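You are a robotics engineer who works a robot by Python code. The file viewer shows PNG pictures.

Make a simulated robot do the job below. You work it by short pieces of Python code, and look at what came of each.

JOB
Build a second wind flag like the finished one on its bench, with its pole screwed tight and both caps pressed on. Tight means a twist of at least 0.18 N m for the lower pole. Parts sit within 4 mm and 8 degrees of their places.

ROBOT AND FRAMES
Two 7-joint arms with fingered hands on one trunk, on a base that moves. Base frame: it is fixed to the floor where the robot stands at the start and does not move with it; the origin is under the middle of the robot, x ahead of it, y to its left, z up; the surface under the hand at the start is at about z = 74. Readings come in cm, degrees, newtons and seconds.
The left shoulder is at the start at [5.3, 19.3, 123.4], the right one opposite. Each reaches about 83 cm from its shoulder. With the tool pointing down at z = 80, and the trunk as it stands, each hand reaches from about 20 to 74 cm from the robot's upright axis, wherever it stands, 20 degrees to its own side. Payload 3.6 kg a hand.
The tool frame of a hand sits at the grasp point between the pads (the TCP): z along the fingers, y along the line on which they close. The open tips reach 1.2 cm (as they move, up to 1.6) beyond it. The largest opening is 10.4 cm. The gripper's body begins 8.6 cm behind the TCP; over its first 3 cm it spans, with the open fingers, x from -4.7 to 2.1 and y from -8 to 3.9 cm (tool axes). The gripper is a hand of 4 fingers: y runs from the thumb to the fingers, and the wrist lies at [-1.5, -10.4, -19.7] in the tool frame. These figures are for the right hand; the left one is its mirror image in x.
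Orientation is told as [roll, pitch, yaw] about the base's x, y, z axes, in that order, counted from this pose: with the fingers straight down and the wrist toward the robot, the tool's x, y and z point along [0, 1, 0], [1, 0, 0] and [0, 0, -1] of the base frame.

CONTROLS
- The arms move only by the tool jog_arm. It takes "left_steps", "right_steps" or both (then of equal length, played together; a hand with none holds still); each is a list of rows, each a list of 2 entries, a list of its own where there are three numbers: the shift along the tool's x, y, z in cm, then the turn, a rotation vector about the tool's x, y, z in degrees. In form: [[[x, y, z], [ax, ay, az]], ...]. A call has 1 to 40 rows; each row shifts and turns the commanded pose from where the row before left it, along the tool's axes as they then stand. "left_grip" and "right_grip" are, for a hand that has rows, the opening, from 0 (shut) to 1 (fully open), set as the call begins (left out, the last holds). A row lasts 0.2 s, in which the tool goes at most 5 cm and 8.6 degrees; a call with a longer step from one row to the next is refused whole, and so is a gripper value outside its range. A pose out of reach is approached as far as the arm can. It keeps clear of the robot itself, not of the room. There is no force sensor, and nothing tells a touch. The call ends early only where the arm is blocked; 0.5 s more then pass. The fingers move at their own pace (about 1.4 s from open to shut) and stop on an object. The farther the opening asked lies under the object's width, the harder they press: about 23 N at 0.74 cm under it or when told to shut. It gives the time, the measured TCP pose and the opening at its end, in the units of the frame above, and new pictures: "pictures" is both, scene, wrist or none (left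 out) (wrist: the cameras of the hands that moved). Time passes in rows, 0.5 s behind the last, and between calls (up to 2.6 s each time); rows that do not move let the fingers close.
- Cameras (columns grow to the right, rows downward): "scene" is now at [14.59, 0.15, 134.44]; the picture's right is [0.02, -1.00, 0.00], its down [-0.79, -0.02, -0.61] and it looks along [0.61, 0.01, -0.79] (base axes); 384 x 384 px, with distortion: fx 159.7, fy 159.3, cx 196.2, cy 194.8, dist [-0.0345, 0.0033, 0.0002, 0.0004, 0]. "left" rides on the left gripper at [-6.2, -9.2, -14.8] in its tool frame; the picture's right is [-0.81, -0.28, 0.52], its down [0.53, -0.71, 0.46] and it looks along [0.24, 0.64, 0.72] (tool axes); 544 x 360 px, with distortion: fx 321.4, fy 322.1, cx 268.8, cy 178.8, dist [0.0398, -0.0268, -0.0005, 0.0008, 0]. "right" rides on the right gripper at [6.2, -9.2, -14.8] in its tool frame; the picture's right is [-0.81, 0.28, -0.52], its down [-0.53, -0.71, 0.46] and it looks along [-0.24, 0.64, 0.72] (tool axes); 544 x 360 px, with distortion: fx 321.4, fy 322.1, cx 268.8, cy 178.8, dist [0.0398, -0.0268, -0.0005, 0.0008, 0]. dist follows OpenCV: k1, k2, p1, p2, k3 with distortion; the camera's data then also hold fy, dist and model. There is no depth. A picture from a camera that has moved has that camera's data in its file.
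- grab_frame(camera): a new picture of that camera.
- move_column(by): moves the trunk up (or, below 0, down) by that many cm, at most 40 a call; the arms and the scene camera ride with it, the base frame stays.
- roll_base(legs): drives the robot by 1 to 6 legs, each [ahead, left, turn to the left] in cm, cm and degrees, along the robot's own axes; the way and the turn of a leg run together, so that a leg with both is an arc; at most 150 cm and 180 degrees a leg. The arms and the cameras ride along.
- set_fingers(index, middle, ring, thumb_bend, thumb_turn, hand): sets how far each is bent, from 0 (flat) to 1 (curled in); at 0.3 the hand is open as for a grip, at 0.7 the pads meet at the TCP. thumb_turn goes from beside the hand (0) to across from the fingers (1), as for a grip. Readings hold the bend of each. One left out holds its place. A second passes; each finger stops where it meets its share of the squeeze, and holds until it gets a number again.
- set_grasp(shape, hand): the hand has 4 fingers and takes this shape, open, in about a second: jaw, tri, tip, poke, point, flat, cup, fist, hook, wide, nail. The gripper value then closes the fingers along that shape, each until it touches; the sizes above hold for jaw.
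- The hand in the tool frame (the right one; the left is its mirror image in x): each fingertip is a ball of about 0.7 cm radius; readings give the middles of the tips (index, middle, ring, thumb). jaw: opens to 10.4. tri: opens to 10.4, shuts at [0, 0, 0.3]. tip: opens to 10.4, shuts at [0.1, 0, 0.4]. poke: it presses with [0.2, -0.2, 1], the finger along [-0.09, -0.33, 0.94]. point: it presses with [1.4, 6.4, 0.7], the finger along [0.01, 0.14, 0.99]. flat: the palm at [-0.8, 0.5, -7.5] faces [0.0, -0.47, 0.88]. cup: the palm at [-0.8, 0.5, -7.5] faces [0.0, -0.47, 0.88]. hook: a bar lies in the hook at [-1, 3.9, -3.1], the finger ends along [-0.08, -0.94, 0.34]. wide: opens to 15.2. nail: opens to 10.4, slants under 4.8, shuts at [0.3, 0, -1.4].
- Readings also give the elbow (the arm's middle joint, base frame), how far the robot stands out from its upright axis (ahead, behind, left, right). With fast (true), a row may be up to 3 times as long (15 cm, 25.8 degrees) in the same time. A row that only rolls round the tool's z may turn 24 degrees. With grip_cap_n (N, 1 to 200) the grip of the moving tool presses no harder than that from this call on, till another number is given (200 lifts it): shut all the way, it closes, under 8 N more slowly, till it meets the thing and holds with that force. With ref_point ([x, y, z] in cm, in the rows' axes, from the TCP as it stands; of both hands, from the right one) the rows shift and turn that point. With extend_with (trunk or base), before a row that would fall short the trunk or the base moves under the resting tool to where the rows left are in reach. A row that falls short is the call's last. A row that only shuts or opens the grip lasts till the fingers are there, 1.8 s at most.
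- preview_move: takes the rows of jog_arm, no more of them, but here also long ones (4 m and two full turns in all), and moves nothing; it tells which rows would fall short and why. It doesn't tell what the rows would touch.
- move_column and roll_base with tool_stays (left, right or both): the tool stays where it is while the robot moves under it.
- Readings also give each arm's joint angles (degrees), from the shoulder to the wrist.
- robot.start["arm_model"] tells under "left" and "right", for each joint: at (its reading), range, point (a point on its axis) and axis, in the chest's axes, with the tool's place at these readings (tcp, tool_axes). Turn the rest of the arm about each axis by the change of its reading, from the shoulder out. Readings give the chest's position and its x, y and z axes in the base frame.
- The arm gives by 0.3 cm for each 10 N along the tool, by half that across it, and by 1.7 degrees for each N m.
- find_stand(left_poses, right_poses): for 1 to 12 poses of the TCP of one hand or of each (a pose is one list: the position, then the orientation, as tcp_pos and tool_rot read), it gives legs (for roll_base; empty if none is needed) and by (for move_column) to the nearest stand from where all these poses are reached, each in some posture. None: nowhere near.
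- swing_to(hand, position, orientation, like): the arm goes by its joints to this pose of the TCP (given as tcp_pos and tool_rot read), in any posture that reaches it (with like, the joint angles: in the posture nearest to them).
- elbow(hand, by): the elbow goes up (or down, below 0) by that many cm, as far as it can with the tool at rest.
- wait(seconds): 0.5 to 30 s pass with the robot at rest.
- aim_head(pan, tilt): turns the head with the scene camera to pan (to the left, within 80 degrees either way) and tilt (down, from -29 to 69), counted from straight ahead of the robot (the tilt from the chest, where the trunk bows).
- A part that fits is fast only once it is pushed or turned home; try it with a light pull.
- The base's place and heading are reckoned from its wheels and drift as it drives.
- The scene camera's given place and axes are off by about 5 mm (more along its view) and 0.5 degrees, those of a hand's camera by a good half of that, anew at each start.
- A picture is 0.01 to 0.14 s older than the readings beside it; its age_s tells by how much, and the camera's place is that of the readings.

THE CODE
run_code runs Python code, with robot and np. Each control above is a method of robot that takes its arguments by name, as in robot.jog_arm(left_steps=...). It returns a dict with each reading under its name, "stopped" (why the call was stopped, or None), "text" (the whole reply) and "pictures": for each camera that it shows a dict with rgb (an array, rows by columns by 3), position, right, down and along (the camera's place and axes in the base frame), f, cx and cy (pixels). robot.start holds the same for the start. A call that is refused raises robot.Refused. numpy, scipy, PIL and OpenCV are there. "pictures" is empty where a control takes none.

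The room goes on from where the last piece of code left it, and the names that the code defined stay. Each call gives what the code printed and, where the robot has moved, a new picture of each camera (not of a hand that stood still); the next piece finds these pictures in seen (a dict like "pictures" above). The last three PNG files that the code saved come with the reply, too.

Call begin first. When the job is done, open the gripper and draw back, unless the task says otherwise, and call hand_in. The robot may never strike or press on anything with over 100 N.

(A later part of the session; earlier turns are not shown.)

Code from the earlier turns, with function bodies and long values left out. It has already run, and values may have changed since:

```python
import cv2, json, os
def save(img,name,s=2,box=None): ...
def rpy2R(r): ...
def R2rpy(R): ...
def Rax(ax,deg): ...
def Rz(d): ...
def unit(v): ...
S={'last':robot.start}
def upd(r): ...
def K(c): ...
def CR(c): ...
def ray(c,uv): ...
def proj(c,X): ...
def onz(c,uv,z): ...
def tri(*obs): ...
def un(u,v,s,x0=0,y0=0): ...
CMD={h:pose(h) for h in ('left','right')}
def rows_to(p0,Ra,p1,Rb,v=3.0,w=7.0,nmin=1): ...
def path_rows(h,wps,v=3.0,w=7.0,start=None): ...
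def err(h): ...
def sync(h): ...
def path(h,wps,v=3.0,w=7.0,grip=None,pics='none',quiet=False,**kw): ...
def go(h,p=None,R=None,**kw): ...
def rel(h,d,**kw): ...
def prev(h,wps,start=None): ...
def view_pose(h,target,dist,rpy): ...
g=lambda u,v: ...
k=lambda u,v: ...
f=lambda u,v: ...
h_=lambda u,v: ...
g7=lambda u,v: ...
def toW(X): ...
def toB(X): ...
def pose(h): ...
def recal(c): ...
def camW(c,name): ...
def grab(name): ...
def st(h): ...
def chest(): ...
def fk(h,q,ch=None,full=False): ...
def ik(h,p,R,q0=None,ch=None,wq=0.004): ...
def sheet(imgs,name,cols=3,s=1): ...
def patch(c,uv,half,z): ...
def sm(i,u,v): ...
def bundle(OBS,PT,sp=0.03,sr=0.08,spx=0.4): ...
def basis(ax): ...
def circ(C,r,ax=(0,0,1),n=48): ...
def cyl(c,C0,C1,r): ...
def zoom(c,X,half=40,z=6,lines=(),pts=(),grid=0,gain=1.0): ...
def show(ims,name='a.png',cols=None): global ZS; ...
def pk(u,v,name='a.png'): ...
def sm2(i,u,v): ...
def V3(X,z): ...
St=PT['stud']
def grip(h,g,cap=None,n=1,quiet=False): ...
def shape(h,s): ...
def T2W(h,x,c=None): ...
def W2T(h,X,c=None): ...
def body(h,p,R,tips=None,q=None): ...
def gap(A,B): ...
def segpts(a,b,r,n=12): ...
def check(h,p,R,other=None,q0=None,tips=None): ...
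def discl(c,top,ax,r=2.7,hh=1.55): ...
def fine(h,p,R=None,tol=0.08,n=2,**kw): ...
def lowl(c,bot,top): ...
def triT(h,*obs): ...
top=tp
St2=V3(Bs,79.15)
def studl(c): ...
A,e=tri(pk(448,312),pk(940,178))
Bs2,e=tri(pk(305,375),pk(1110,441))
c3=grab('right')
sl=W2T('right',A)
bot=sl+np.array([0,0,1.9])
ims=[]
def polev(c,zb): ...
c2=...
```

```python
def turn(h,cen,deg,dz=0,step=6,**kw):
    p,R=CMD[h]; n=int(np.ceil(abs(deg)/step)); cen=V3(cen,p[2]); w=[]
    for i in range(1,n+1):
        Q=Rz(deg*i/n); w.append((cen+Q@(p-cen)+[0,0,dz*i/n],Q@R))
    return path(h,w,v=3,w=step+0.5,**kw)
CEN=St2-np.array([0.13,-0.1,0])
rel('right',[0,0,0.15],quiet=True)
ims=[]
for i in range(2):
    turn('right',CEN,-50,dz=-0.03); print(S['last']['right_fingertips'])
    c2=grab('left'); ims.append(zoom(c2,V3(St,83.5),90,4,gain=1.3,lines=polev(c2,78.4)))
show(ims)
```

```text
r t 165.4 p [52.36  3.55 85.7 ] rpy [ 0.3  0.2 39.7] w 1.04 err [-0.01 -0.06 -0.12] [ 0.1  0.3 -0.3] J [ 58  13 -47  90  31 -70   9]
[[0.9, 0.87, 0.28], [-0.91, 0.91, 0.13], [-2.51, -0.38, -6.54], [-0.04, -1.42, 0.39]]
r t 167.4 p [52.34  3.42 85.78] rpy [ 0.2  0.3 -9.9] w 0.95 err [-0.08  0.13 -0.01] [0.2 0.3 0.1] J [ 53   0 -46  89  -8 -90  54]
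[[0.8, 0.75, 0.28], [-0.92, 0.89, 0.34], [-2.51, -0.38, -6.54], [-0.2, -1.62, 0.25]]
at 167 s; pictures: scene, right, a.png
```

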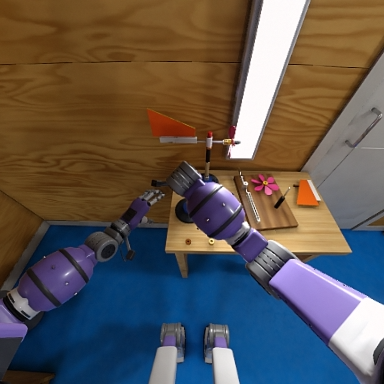

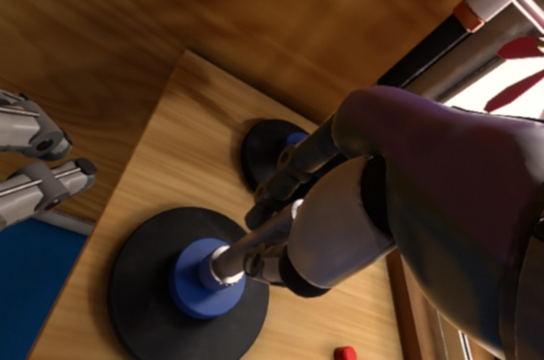

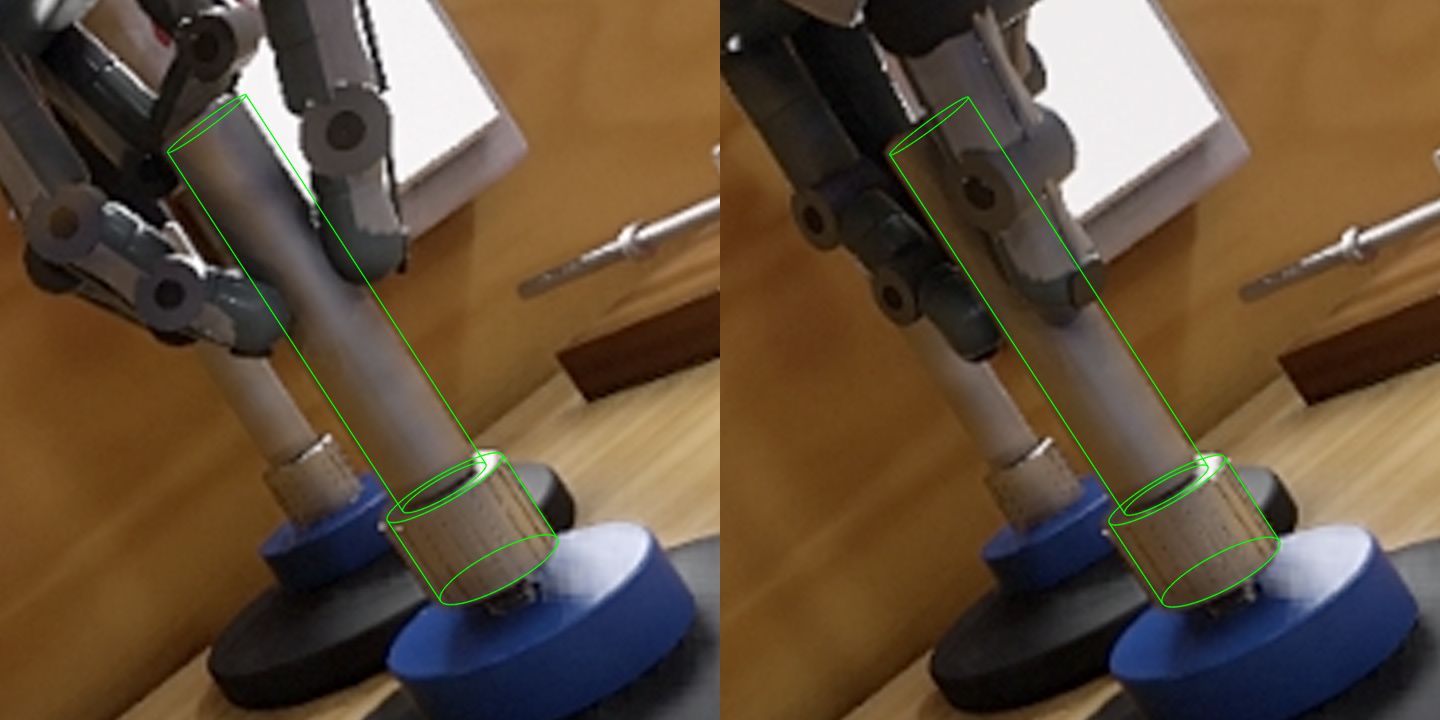

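```python
ims=[zoom(grab('left'),V3(St,79),35,7,gain=1.3)]
rel('right',[0,0,0.55],v=0.3); print(S['last']['right_fingertips'])
ims.append(zoom(grab('left'),V3(St,79),35,7,gain=1.3))
rel('right',[0,0,-0.45],v=0.3)
ims.append(zoom(grab('left'),V3(St,79),35,7,gain=1.3))
show(ims)
```

```text
r t 168.1 p [52.36  3.45 85.88] rpy [  0.    0.5 -10. ] w 0.94 err [-0.07  0.15 -0.46] [0.1 0.5 0. ] J [ 53  -1 -46  89  -8 -91  54]
[[0.85, 0.78, 0.26], [-0.92, 0.98, 0.33], [-2.51, -0.38, -6.54], [0.06, -1.47, 0.28]]
r t 168.9 p [52.45  3.47 85.75] rpy [ 0.   0.2 -9.9] w 0.95 err [ 0.02  0.18 -0.14] [0.  0.2 0.1] J [ 53   0 -46  89  -8 -90  54]
at 169 s; pictures: scene, a.png
```

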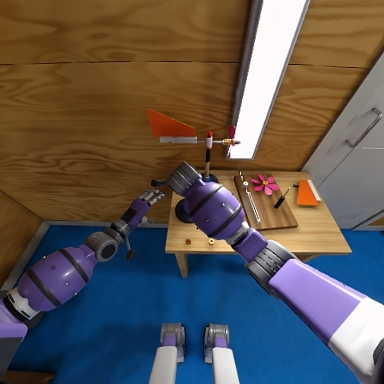

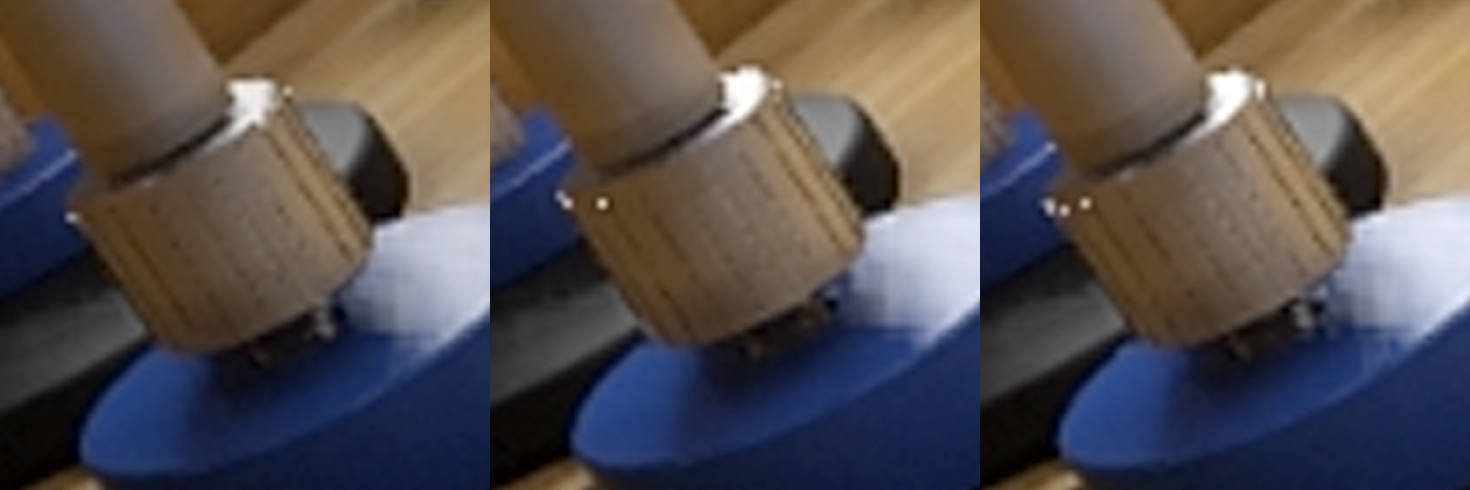

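```python
def gapimg(): return zoom(grab('left'),V3(St,78.8),30,6,gain=1.3)
def stroke(z,cap=15,y0=90,deg=100,dz=-0.05,push=0.1,verbose=True):
    grip('right',0.4,quiet=True)
    yaw=R2rpy(CMD['right'][1])[2]
    go('right',V3(CEN,z+0.25),[0,0,y0],quiet=True,w=8)
    e0=err('right')[0]
    r=grip('right',0,cap=cap,quiet=True); t0=np.array(r['right_fingertips'])
    r=turn('right',CEN,-deg,dz=dz-push,quiet=True); t1=np.array(r['right_fingertips'])
    e=err('right')
    if verbose: print('e0',e0,'end',pose('right')[0],'err',e[0],e[1].round(1),'w',r['right_gripper_width'],'tips0',t0[[0,1,3]].ravel(),'tips1',t1[[0,1,3]].ravel())
ims=[]
for i in range(4):
    stroke(85.6); ims.append(gapimg())
show(ims)
```

```text
e0 [ 0.36 -0.04 -0.11] end [52.22  3.32 85.66] err [ 0.17 -0.07 -0.04] [ 0.2 -0.2 -0.2] w 1.01 tips0 [ 0.84  1.22  0.41 -0.87  0.87  0.35  0.01 -1.39  0.17] tips1 [ 0.9   1.1   0.3  -0.94  0.76  0.32 -0.12 -1.39  0.16]
e0 [ 0.14 -0.08 -0.25] end [52.18  3.3  85.49] err [ 0.12 -0.09 -0.21] [ 0.1 -0.2 -0.3] w 1.19 tips0 [ 0.71  1.12  0.37 -0.91  1.18  0.31  0.07 -1.27  0.14] tips1 [ 0.88  1.11  0.24 -0.81  0.99  0.25  0.02 -1.28  0.21]
e0 [ 0.12 -0.04 -0.29] end [52.18  3.3  85.52] err [ 0.12 -0.09 -0.18] [ 0.1 -0.1 -0.7] w 0.92 tips0 [ 0.73  1.1   0.48 -0.92  1.15  0.42  0.04 -1.42  0.2 ] tips1 [ 0.88  1.    0.39 -0.93  0.91  0.41  0.09 -1.4   0.29]
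e0 [ 0.25 -0.09 -0.29] end [52.1   3.27 85.51] err [ 0.04 -0.11 -0.19] [-0.2 -0.1 -0.4] w 0.85 tips0 [ 0.9   1.16  0.45 -0.89  1.13  0.42  0.01 -1.3   0.32] tips1 [ 0.9   1.07  0.43 -0.98  0.95  0.33  0.01 -1.3   0.32]
at 211 s; pictures: scene, right, a.png
```

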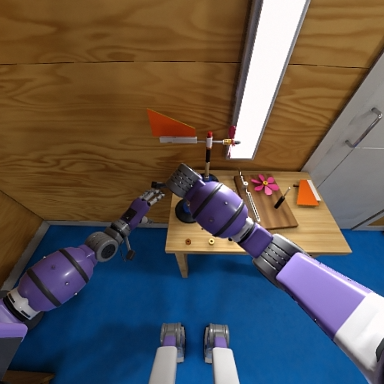

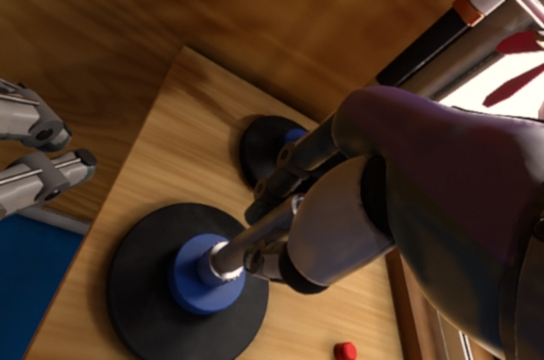

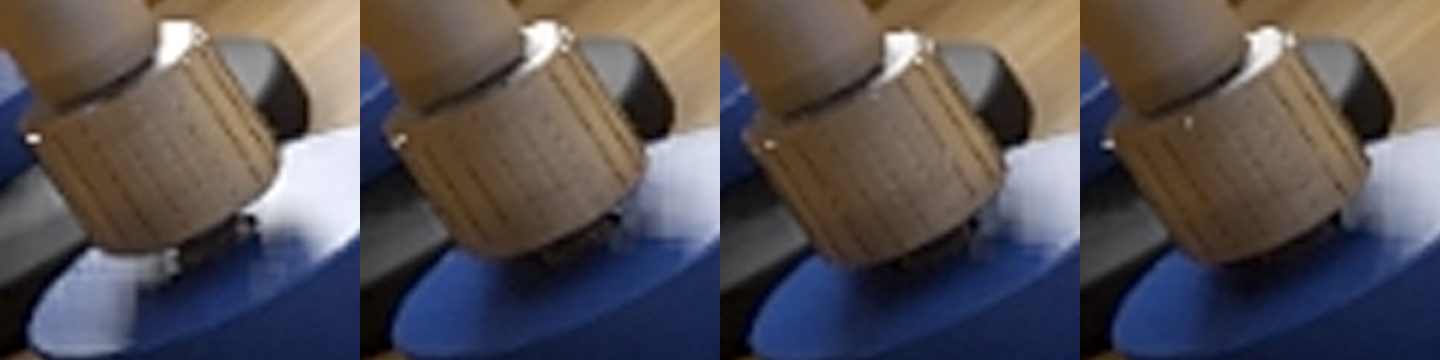

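```python
ims=[]
for i in range(6):
    stroke(85.2); ims.append(gapimg())
show(ims,cols=3)
```

```text
e0 [ 0.2  -0.12 -0.32] end [52.14  3.29 85.07] err [ 0.09 -0.1  -0.23] [ 0.1 -0.2 -0.1] w 0.94 tips0 [ 0.91  1.01  0.41 -0.85  1.16  0.31  0.03 -1.29  0.31] tips1 [ 0.91  1.01  0.41 -0.82  1.06  0.19  0.03 -1.29  0.31]
e0 [ 0.2  -0.14 -0.45] end [52.14  3.46 85.05] err [ 0.09  0.07 -0.25] [ 0.2 -0.2 -0.3] w 0.86 tips0 [ 0.86  0.93  0.36 -0.81  1.07  0.39 -0.08 -1.44  0.23] tips1 [ 0.98  0.83  0.43 -1.03  1.05  0.29  0.1  -1.36  0.16]
e0 [ 0.22 -0.19 -0.38] end [52.24  3.3  84.86] err [ 0.19 -0.08 -0.44] [ 0.   0.  -0.5] w 0.74 tips0 [ 0.99  0.92  0.43 -0.88  1.21  0.44 -0.02 -1.3   0.27] tips1 [ 0.9   0.91  0.42 -0.86  1.03  0.35 -0.02 -1.3   0.27]
e0 [ 0.21  0.03 -0.42] end [52.18  3.36 84.91] err [ 0.12 -0.02 -0.39] [ 0.2  0.1 -0.1] w 0.77 tips0 [ 0.85  1.04  0.4  -0.87  1.05  0.45 -0.12 -1.39  0.29] tips1 [ 0.85  1.04  0.4  -0.94  0.97  0.24  0.08 -1.22  0.3 ]
e0 [ 0.17 -0.22 -0.6 ] end [52.29  3.39 84.87] err [ 0.24  0.01 -0.43] [-0.2 -0.2 -0.4] w 0.7 tips0 [ 0.88  1.09  0.48 -0.94  1.25  0.25  0.04 -1.38  0.29] tips1 [ 0.91  1.03  0.52 -0.94  0.97  0.32  0.01 -1.35  0.27]
e0 [ 0.19 -0.07 -0.5 ] end [52.11  3.39 84.83] err [ 0.06  0.01 -0.47] [ 0.3 -0.2 -0.3] w 0.9 tips0 [ 0.94  1.19  0.37 -0.89  1.21  0.39  0.06 -1.41  0.31] tips1 [ 0.89  0.93  0.26 -0.92  0.93  0.31 -0.12 -1.32  0.3 ]
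at 272 s; pictures: scene, right, a.png
```

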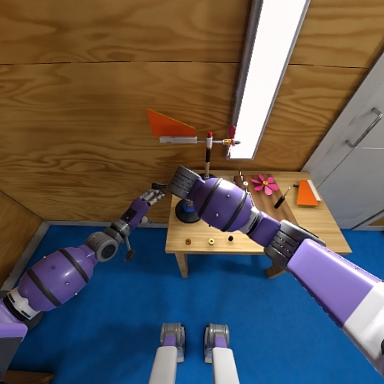

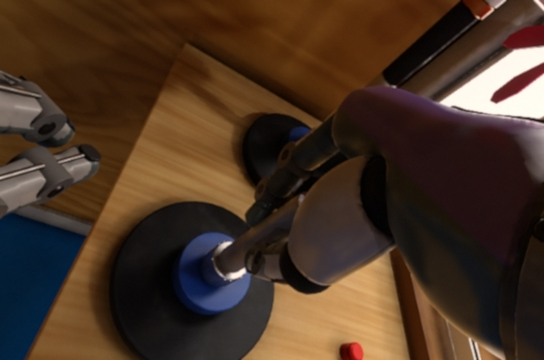

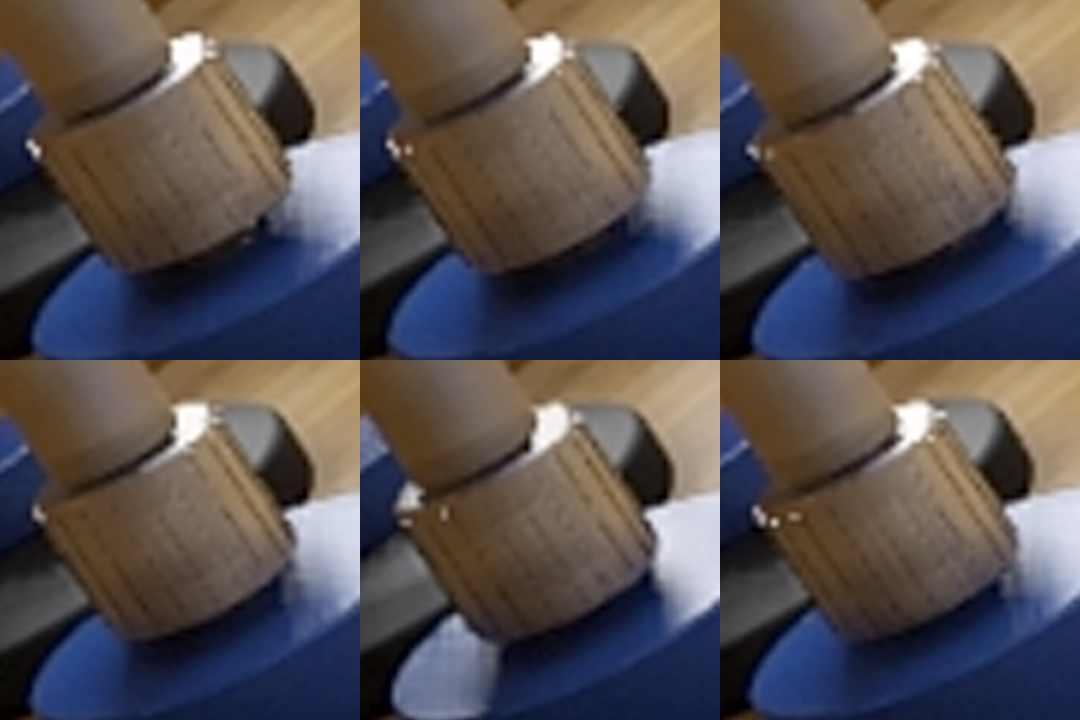

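```python
grip('right',0.4,quiet=True); rel('right',[0,0,7],v=2)
c2=grab('left'); c3=grab('right')
show([zoom(c2,V3(St,78),50,7,gain=1.3,lines=polev(c2,77.75)+[circ(V3(St2,77.75),2.7)]),zoom(c3,V3(St,78),50,7,gain=1.3,lines=polev(c3,77.75)+[circ(V3(St2,77.75),2.7)])])
print(S['last']['right_elbow'])
```

```text
r t 275.1 p [52.23  3.41 91.66] rpy [  0.    0.  -10.3] w 4.29 err [ 0.18  0.02 -0.64] [ 0.   0.  -0.3] J [ 68   7 -59  95   9 -99  67]
[33.72, -3.74, 102.83]
at 275 s; pictures: scene, right, a.png
```

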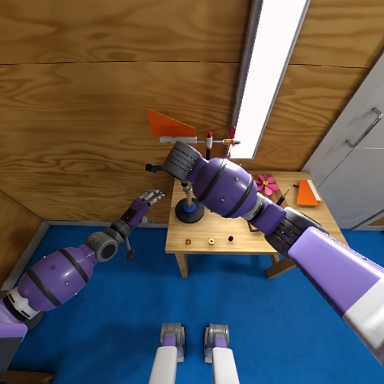

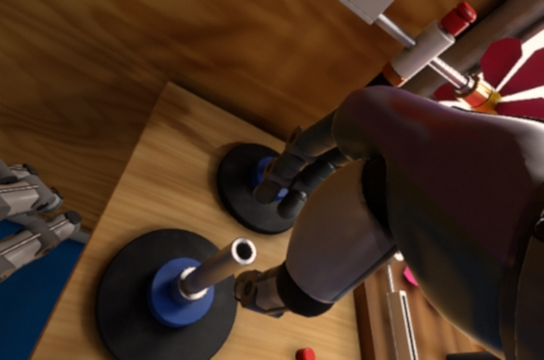

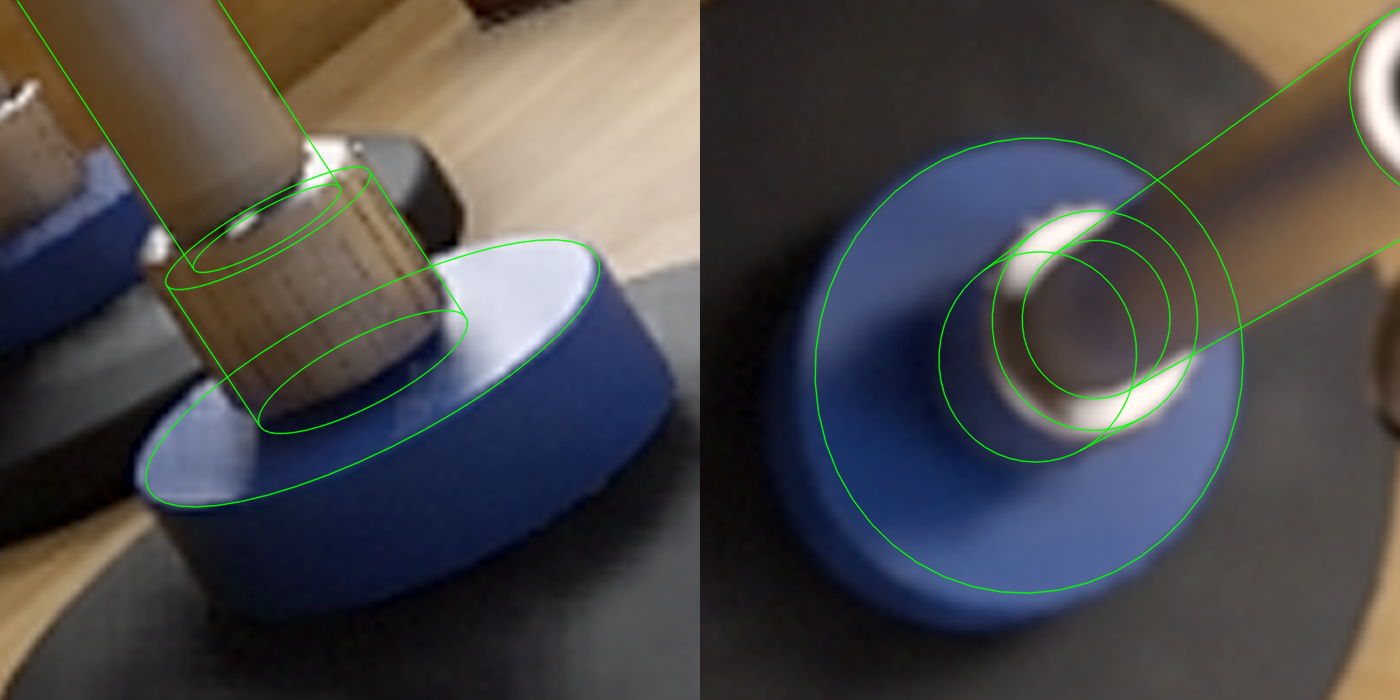

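```python
from scipy.ndimage import map_coordinates, gaussian_filter1d
def profile(c,cen,r,zs,ang=35,ax=np.array([0,0,1.])):
    v=c['position']-cen; v=unit(v-ax*(v@ax)); s=np.cross(ax,v); out=[]
    for a_ in np.radians(np.linspace(-ang,ang,15)):
        X=cen+r*(np.cos(a_)*v+np.sin(a_)*s)+zs[:,None]*ax
        q=proj(c,X); out.append(np.stack([map_coordinates(c['rgb'][...,i].astype(float),[q[:,1],q[:,0]],order=1) for i in range(3)],1))
    return np.mean(out,0)
def gauge(c,cen=None):
    cen=V3(St2,0) if cen is None else V3(cen,0)
    zs=np.arange(77.2,79.0,0.01); p=profile(c,cen,1.25,zs); g=np.gradient(gaussian_filter1d(p[:,0]-0.6*p[:,2],3)); z1=zs[np.argmax(g)]
    zs=np.arange(77.3,78.2,0.01); p=profile(c,cen,2.7,zs,20); g=np.gradient(gaussian_filter1d(p.sum(1),3)); z0=zs[np.argmax(g)]
    return round(z1,2),round(z0,2),round(z1-z0,2)
print(gauge(c2))
r=upd(robot.elbow(hand='right',by=-5)); st('right'); print(r['right_elbow'])
ims=[]
for i in range(4):
    stroke(85.1); c2=grab('left'); print(gauge(c2)); ims.append(zoom(c2,V3(St,78.8),30,6,gain=1.3))
show(ims)
```

```text
(np.float64(78.05), np.float64(77.76), np.float64(0.29))
r t 276.0 p [52.24  3.34 91.84] rpy [  0.2   0.1 -10.2] w 4.29 err [ 0.19 -0.04 -0.46] [ 0.2  0.1 -0.2] J [ 54  -5 -40  95 -11 -99  47]
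[26.92, 0.72, 98.77]
e0 [ 0.15 -0.12 -0.46] end [52.26  3.28 84.84] err [ 0.21 -0.11 -0.36] [ 0.3 -0.2 -0.5] w 1.1 tips0 [ 1.01  1.08  0.47 -0.87  1.07  0.33  0.03 -1.27  0.27] tips1 [ 0.91  1.09  0.44 -0.94  1.04  0.2   0.   -1.45  0.23]
(np.float64(78.01), np.float64(77.72), np.float64(0.29))
e0 [ 0.15 -0.16 -0.43] end [52.18  3.31 84.74] err [ 0.13 -0.08 -0.46] [-0.1 -0.1 -0.3] w 1.02 tips0 [ 0.87  1.14  0.39 -0.94  1.06  0.38  0.07 -1.27  0.23] tips1 [ 0.86  1.11  0.49 -0.91  0.97  0.27  0.   -1.4   0.32]
(np.float64(77.97), np.float64(77.74), np.float64(0.23))
e0 [ 0.14  0.01 -0.52] end [52.31  3.25 84.73] err [ 0.26 -0.14 -0.47] [-0.1  0.  -0.5] w 0.84 tips0 [ 0.89  1.12  0.37 -0.88  0.96  0.6   0.02 -1.3   0.29] tips1 [ 0.83  1.09  0.29 -0.79  0.99  0.34  0.02 -1.3   0.29]
(np.float64(77.93), np.float64(77.72), np.float64(0.21))
e0 [ 0.35 -0.2  -0.53] end [52.15  3.27 84.67] err [ 0.09 -0.12 -0.53] [-0.1 -0.1 -0.6] w 1.21 tips0 [ 0.97  1.21  0.35 -1.02  1.09  0.28 -0.03 -1.28  0.16] tips1 [ 0.86  1.25  0.38 -0.92  1.08  0.35 -0.03 -1.33  0.16]
(np.float64(77.89), np.float64(77.73), np.float64(0.16))
at 317 s; pictures: scene, right, a.png
```

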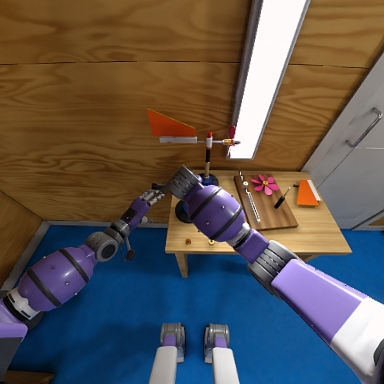

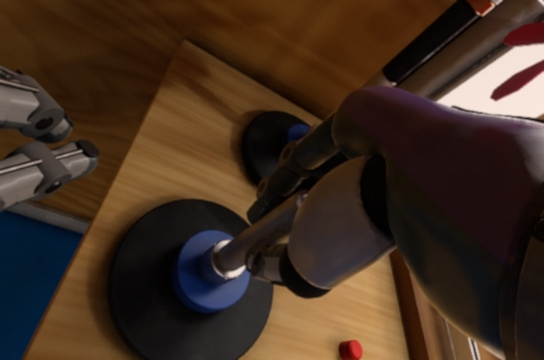

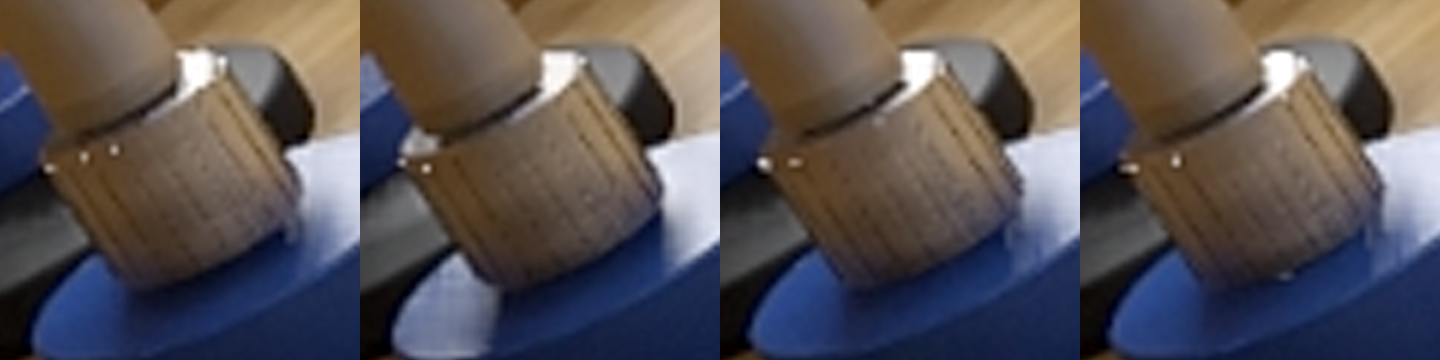

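```python
for i in range(3):
    stroke(85.1); c2=grab('left'); print(gauge(c2))
grip('left',0,quiet=True); print(S['last']['left_fingertips'])
HB=St2+np.array([-2.2,4.6,0]); HB[2]=76.4
for o in([0,-45,-40],[0,-40,-30],[0,-50,-50],[0,-35,-20]):
    for y in(90,40,-10):
        check('left',HB,o,other=(V3(St2,84.8),[0,0,y]))
```

```text
e0 [ 0.2  -0.17 -0.69] end [52.34  3.15 84.71] err [ 0.29 -0.24 -0.49] [-0.5  0.2 -0.5] w 0.65 tips0 [ 0.86  1.25  0.42 -0.85  1.11  0.4   0.11 -1.34  0.31] tips1 [ 0.87  1.15  0.43 -0.89  0.7   0.3  -0.33 -1.21  0.31]
(np.float64(77.88), np.float64(77.73), np.float64(0.15))
e0 [ 0.29 -0.1  -0.72] end [52.44  3.64 84.6 ] err [ 0.38  0.25 -0.6 ] [-0.1 -0.6 -0.3] w 0.7 tips0 [ 0.95  1.09  0.43 -0.89  1.21  0.3  -0.04 -1.26  0.19] tips1 [ 0.74  0.57  0.28 -0.85  1.24  0.36  0.91 -0.06 -0.15]
(np.float64(77.87), np.float64(77.71), np.float64(0.16))
e0 [ 0.22 -0.02 -0.63] end [52.47  3.42 84.57] err [ 0.42  0.03 -0.63] [ 0.  -0.5  0.1] w 0.45 tips0 [ 0.89  0.97  0.47 -0.92  1.17  0.41  0.12 -1.37  0.25] tips1 [ 0.82  0.41  0.23 -0.82  1.23  0.42  0.71 -0.14 -0.08]
(np.float64(77.93), np.float64(77.82), np.float64(0.11))
[[-0.47, 0.2, 0.37], [1.19, 0.09, 0.33], [2.73, 0.43, -0.01], [0.16, -0.37, 0.16]]
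l [49.98  7.89 76.4 ] q [ 39  38 -59  79  36  21   3] e0.01 other3.5 table0.9 {'model': np.float64(19.3), 'wall': np.float64(22.7), 'base': np.float64(-0.1)}
l [49.98  7.89 76.4 ] q [ 39  38 -59  79  36  21   3] e0.01 other3.5 table0.9 {'model': np.float64(19.3), 'wall': np.float64(22.7), 'base': np.float64(-0.1)}
l [49.98  7.89 76.4 ] q [ 39  38 -59  79  36  21   3] e0.01 other3.8 table0.9 {'model': np.float64(19.3), 'wall': np.float64(22.7), 'base': np.float64(-0.1)}
l [49.98  7.89 76.4 ] q [ 25  28 -36  87  42   3 -17] e0.00 other3.2 table1.0 {'model': np.float64(19.3), 'wall': np.float64(23.1), 'base': np.float64(-0.1)}
l [49.98  7.89 76.4 ] q [ 25  28 -36  87  42   3 -17] e0.00 other3.1 table1.0 {'model': np.float64(19.3), 'wall': np.float64(23.1), 'base': np.float64(-0.1)}
l [49.98  7.89 76.4 ] q [ 25  28 -36  87  42   3 -17] e0.00 other3.4 table1.0 {'model': np.float64(19.3), 'wall': np.float64(23.1), 'base': np.float64(-0.1)}
l [49.98  7.89 76.4 ] q [ 48  37 -69  67  22  37  21] e0.01 other3.9 table0.5 {'model': np.float64(18.9), 'wall': np.float64(22.4), 'base': np.float64(-0.1)}
l [49.98  7.89 76.4 ] q [ 48  37 -69  67  22  37  21] e0.01 other3.9 table0.5 {'model': np.float64(18.9), 'wall': np.float64(22.4), 'base': np.float64(-0.1)}
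l [49.98  7.89 76.4 ] q [ 48  37 -69  67  22  37  21] e0.01 other4.2 table0.5 {'model': np.float64(18.9), 'wall': np.float64(22.4), 'base': np.float64(-0.1)}
l [49.98  7.89 76.4 ] q [ 15  10 -16  93  23 -13 -16] e0.01 other2.9 table1.1 {'model': np.float64(18.8), 'wall': np.float64(23.1), 'base': np.float64(-0.1)}
l [49.98  7.89 76.4 ] q [ 15  10 -16  93  23 -13 -16] e0.01 other2.9 table1.1 {'model': np.float64(18.8), 'wall': np.float64(23.1), 'base': np.float64(-0.1)}
l [49.98  7.89 76.4 ] q [ 15  10 -16  93  23 -13 -16] e0.01 other3.1 table1.1 {'model': np.float64(18.8), 'wall': np.float64(23.1), 'base': np.float64(-0.1)}
at 353 s; pictures: scene, right, left
```

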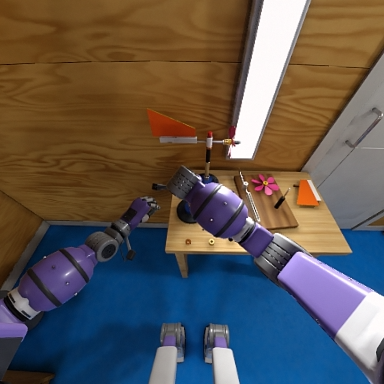

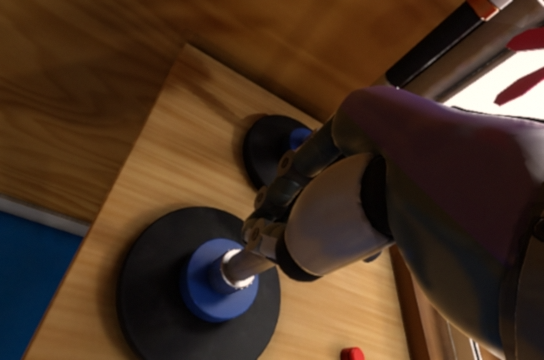

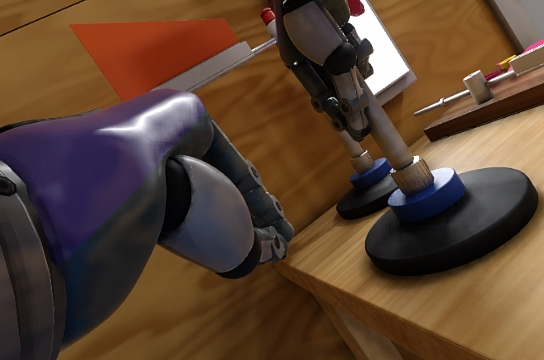

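```python
grip('right',0.5); rel('right',[0,0,8],v=1.5)
r=upd(robot.elbow(hand='right',by=-3)); sync('right')
c2=grab('left'); c3=grab('right')
show([zoom(cc,V3(St,82),90,4,gain=1.3,lines=polev(cc,77.75)+[circ(V3(St2,77.75),2.7),circ(V3(St2,74),6.5)]) for cc in(c2,c3)])
```

```text
grip 0.5 w 5.14 tips [[0.89, 3.27, 0.44], [-0.94, 3.27, 0.45], [-2.43, -0.68, -5.49], [-0.04, -3.36, 0.25]] bend [0.5, 0.5, 0.95, 0.5, 1.0]
r t 356.1 p [52.24  3.18 92.37] rpy [ -0.2  -0.1 -10. ] w 5.17 err [ 0.19 -0.21 -0.83] [-0.2 -0.1 -0. ] J [  62    3  -50   96    1 -101   57]
at 357 s; pictures: scene, right, a.png
```

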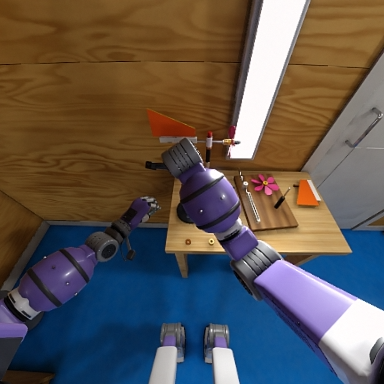

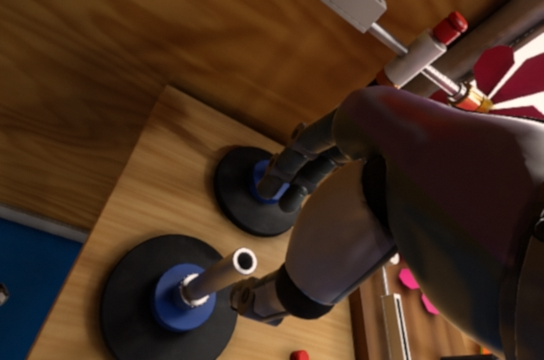

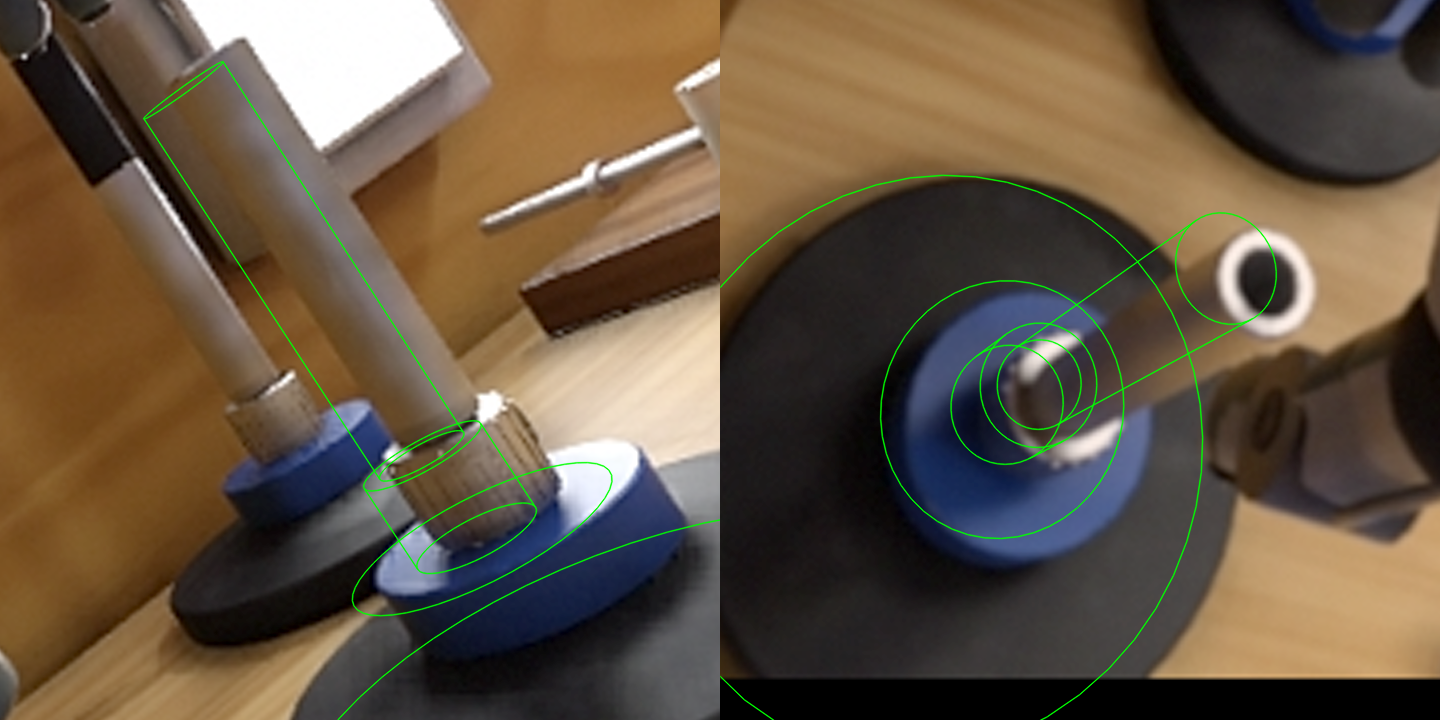

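```python
A,e=tri(pk(207,63),pk(1266,283)); print(A,e)
A2,e=tri(pk(446,435),pk(1066,400)); print(A2,e)
AP=V3((A+A2)/2,0); ZT=A[2]
HB=V3(AP+np.array([-2.0,4.8,0]),76.45)
o=[0,-38,-30]
path('left',[(HB+[-2,4,4],o),(HB+[0,0,1.5],o)],v=1.5)
e0=err('left')[0]
for i in range(6):
    rel('left',[0,0,-0.3],v=0.3); print(S['last']['left_fingertips'])
c2=grab('left');c3=grab('right')
show([zoom(c2,V3(AP,77),120,3,gain=1.3),zoom(c3,V3(AP,77),120,3,gain=1.3)])
```

```text
[52.06  2.61 88.62] [0.03 0.03]
[52.    2.66 79.8 ] [0.01 0.01]
l t 359.7 p [49.86  7.32 77.99] rpy [ -0.2 -38.1 -30. ] w 0.0 err [-0.17 -0.11  0.04] [-0.2 -0.  -0.1] J [ 22  25 -30  92  40  -6 -18]
l t 360.2 p [50.05  7.38 77.77] rpy [ -0.2 -38.1 -30. ] w 0.0 err [ 0.02 -0.06  0.12] [-0.2 -0.  -0.1] J [ 23  25 -30  91  40  -5 -18]
[[-0.73, 0.27, 0.34], [1.02, 0.18, 0.37], [2.73, 0.43, -0.01], [0.1, -0.26, 0.08]]
l t 360.9 p [49.95  7.46 77.4 ] rpy [ -0.2 -38.1 -30. ] w 0.0 err [-0.08  0.03  0.05] [-0.2 -0.  -0.1] J [ 23  25 -31  91  41  -4 -18]
[[-0.73, 0.27, 0.34], [1.02, 0.18, 0.37], [2.73, 0.43, -0.01], [0.1, -0.26, 0.08]]
l t 361.5 p [50.09  7.47 77.15] rpy [ -0.2 -38.1 -30. ] w 0.0 err [0.06 0.04 0.1 ] [-0.2 -0.  -0.1] J [ 23  26 -32  90  41  -3 -18]
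[[-0.73, 0.27, 0.34], [1.02, 0.18, 0.37], [2.73, 0.43, -0.01], [0.1, -0.26, 0.08]]
l t 362.5 p [49.85  7.43 76.96] rpy [ -0.2 -38.1 -30. ] w 0.0 err [-0.18 -0.01  0.21] [-0.2 -0.  -0.1] J [ 23  26 -32  89  41  -3 -18]
[[-0.73, 0.27, 0.34], [1.02, 0.18, 0.37], [2.73, 0.43, -0.01], [0.1, -0.26, 0.08]]
l t 362.9 p [50.02  7.38 76.67] rpy [ -0.2 -38.3 -29.9] w 0.0 err [-0.01 -0.06  0.22] [-0.3 -0.2 -0. ] J [ 24  26 -33  89  41  -2 -18]
[[-0.73, 0.27, 0.34], [0.94, 0.34, 0.29], [2.73, 0.43, -0.01], [0.11, -0.21, 0.11]]
l t 363.4 p [49.93  7.54 76.62] rpy [ -0.2 -38.4 -30. ] w 0.0 err [-0.11  0.11  0.47] [-0.3 -0.3 -0.1] J [ 24  26 -33  89  41  -2 -18]
[[-0.66, 0.26, 0.42], [1.01, 0.28, 0.43], [2.73, 0.43, -0.01], [0.08, -0.11, 0.03]]
at 363 s; pictures: scene, left, a.png
```

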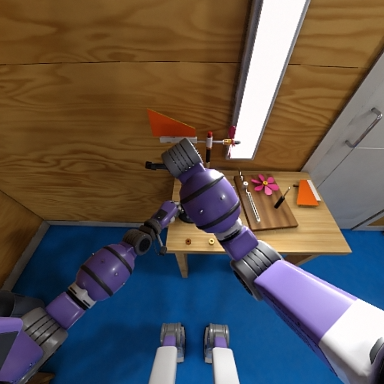

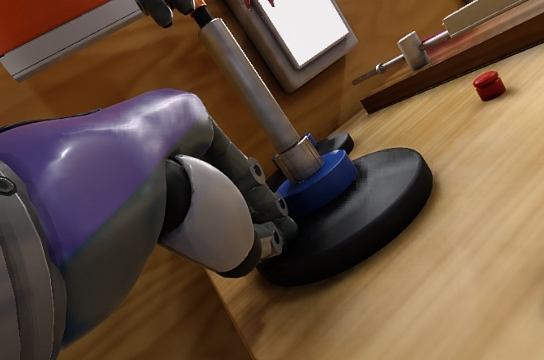

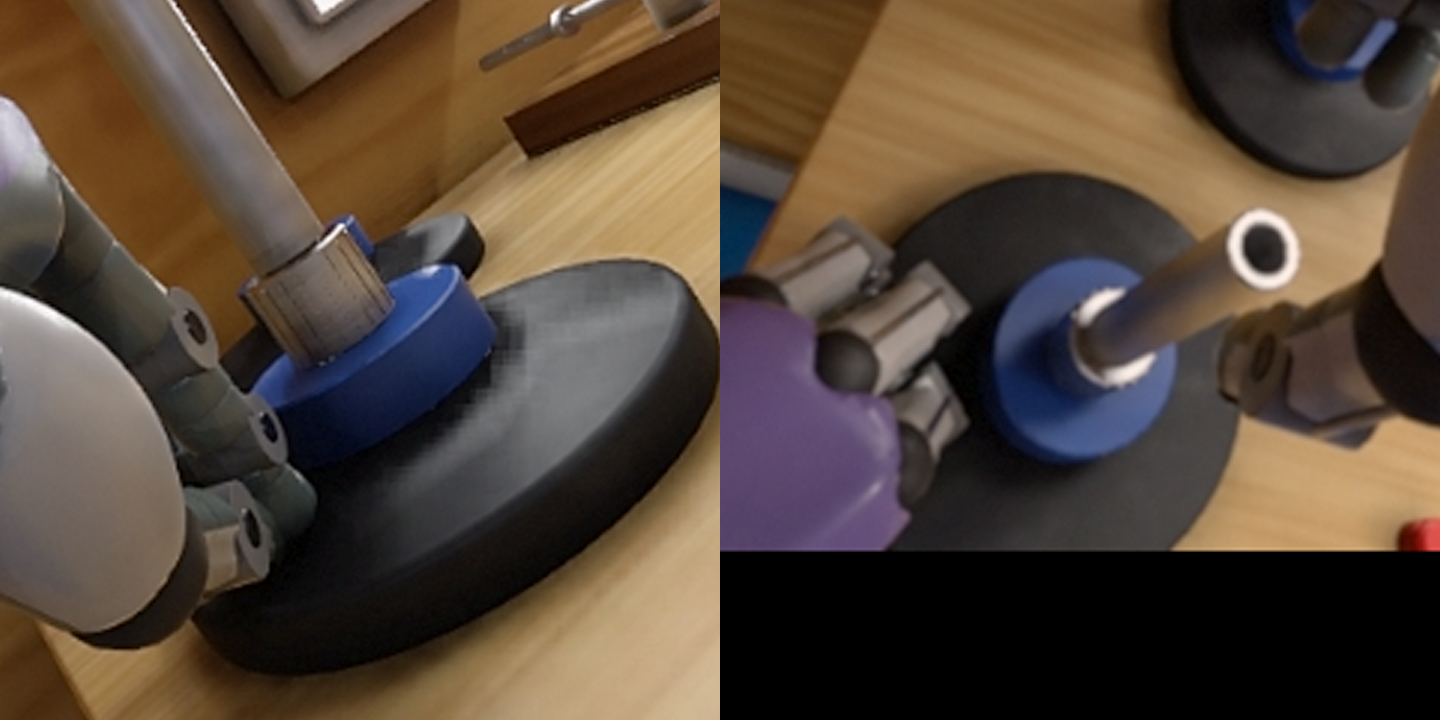

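```python
rel('left',[0,0,-0.3],v=0.3)
go('right',V3(AP,92),[0,0,45],quiet=True)
fine('right',V3(AP,85.3)+rpy2R([0,0,45])@np.array([0,0.12,0]),v=1.5)
CEN=AP-err('right')[0]
def unwrap(c,cen,r,z0,z1,ang=80,n=321):
    v=c['position']-cen; v=unit(V3(v,0)); s=np.cross([0,0,1],v)
    a_=np.radians(np.linspace(-ang,ang,n)); zs=np.linspace(z1,z0,30)
    X=V3(cen,0)+r*(np.cos(a_)[None,:,None]*v+np.sin(a_)[None,:,None]*s)+zs[:,None,None]*np.array([0,0,1.])
    q=proj(c,X.reshape(-1,3)).reshape(30,n,2).astype(np.float32)
    return cv2.remap(c['rgb'],q[...,0],q[...,1],cv2.INTER_CUBIC)
TL=[grab('left')];TR=[grab('right')]
grip('right',0,cap=200); TL.append(grab('left'));TR.append(grab('right'))
for i in range(6):
    turn('right',CEN,-3); print(S['last']['right_fingertips']); TL.append(grab('left'));TR.append(grab('right'))
save(np.vstack([unwrap(c,AP,1.28,78.1,79.5) for c in TL]),'a.png',4)
```

```text
l t 364.0 p [49.86  7.6  76.6 ] rpy [ -0.1 -38.4 -30. ] w 0.0 err [-0.17  0.17  0.75] [-0.3 -0.3 -0.1] J [ 24  26 -33  89  41  -2 -18]
r t 368.1 p [52.01  2.69 85.28] rpy [-0.2 -0.1 44.9] w 5.17 err [-0.26  0.05 -0.06] [-0.1 -0.2 -0.1] J [ 58  15 -47  90  36 -67   2]
grip 0 w 0.93 tips [[0.89, 0.89, 0.39], [-0.92, 1.14, 0.44], [-2.43, -0.68, -5.49], [-0.07, -1.61, 0.35]] bend [0.67, 0.66, 0.95, 0.65, 1.0]
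r t 370.9 p [52.08  2.64 85.2 ] rpy [-0.1 -0.2 42.1] w 0.81 err [-0.18 -0.   -0.14] [ 0.1 -0.2  0.1] J [ 58  15 -47  90  33 -68   6]
[[0.86, 0.88, 0.28], [-0.89, 0.97, 0.33], [-2.49, -0.72, -6.2], [-0.12, -1.29, 0.28]]
r t 371.5 p [52.09  2.64 85.19] rpy [-0.3 -0.1 39. ] w 0.8 err [-0.17 -0.01 -0.15] [-0.2 -0.3 -0. ] J [ 57  14 -47  91  30 -69   9]
[[0.86, 0.88, 0.28], [-0.89, 0.97, 0.33], [-2.44, -0.6, -6.47], [-0.12, -1.29, 0.28]]
r t 371.9 p [52.08  2.67 85.19] rpy [-0.1 -0.1 36.3] w 0.79 err [-0.19  0.03 -0.15] [-0.  -0.1  0.3] J [ 56  14 -47  92  27 -70  12]
[[0.93, 0.87, 0.3], [-0.92, 1.11, 0.34], [-2.49, -0.48, -6.58], [-0.17, -1.24, 0.33]]
r t 372.3 p [52.07  2.67 85.17] rpy [-0.1 -0.2 33.1] w 0.79 err [-0.2   0.03 -0.17] [ 0.  -0.2  0.1] J [ 56  13 -46  92  24 -70  15]
[[0.93, 0.87, 0.3], [-0.92, 1.11, 0.34], [-2.52, -0.4, -6.6], [-0.3, -1.32, 0.25]]
r t 372.8 p [52.06  2.6  85.18] rpy [-0.  -0.3 30.2] w 0.77 err [-0.22 -0.04 -0.16] [ 0.2 -0.3  0.2] J [ 55  13 -46  93  22 -72  18]
[[0.93, 0.87, 0.3], [-1.21, 0.94, 0.25], [-2.52, -0.4, -6.6], [-0.18, -1.21, 0.21]]
r t 373.2 p [52.06  2.63 85.18] rpy [-0.2 -0.3 27.1] w 0.75 err [-0.22 -0.02 -0.16] [-0.  -0.4  0.1] J [ 55  12 -47  94  19 -72  22]
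[[0.93, 0.87, 0.3], [-1.21, 0.94, 0.25], [-2.52, -0.4, -6.6], [-0.34, -1.1, 0.2]]
at 373 s; pictures: scene, right, a.png
```

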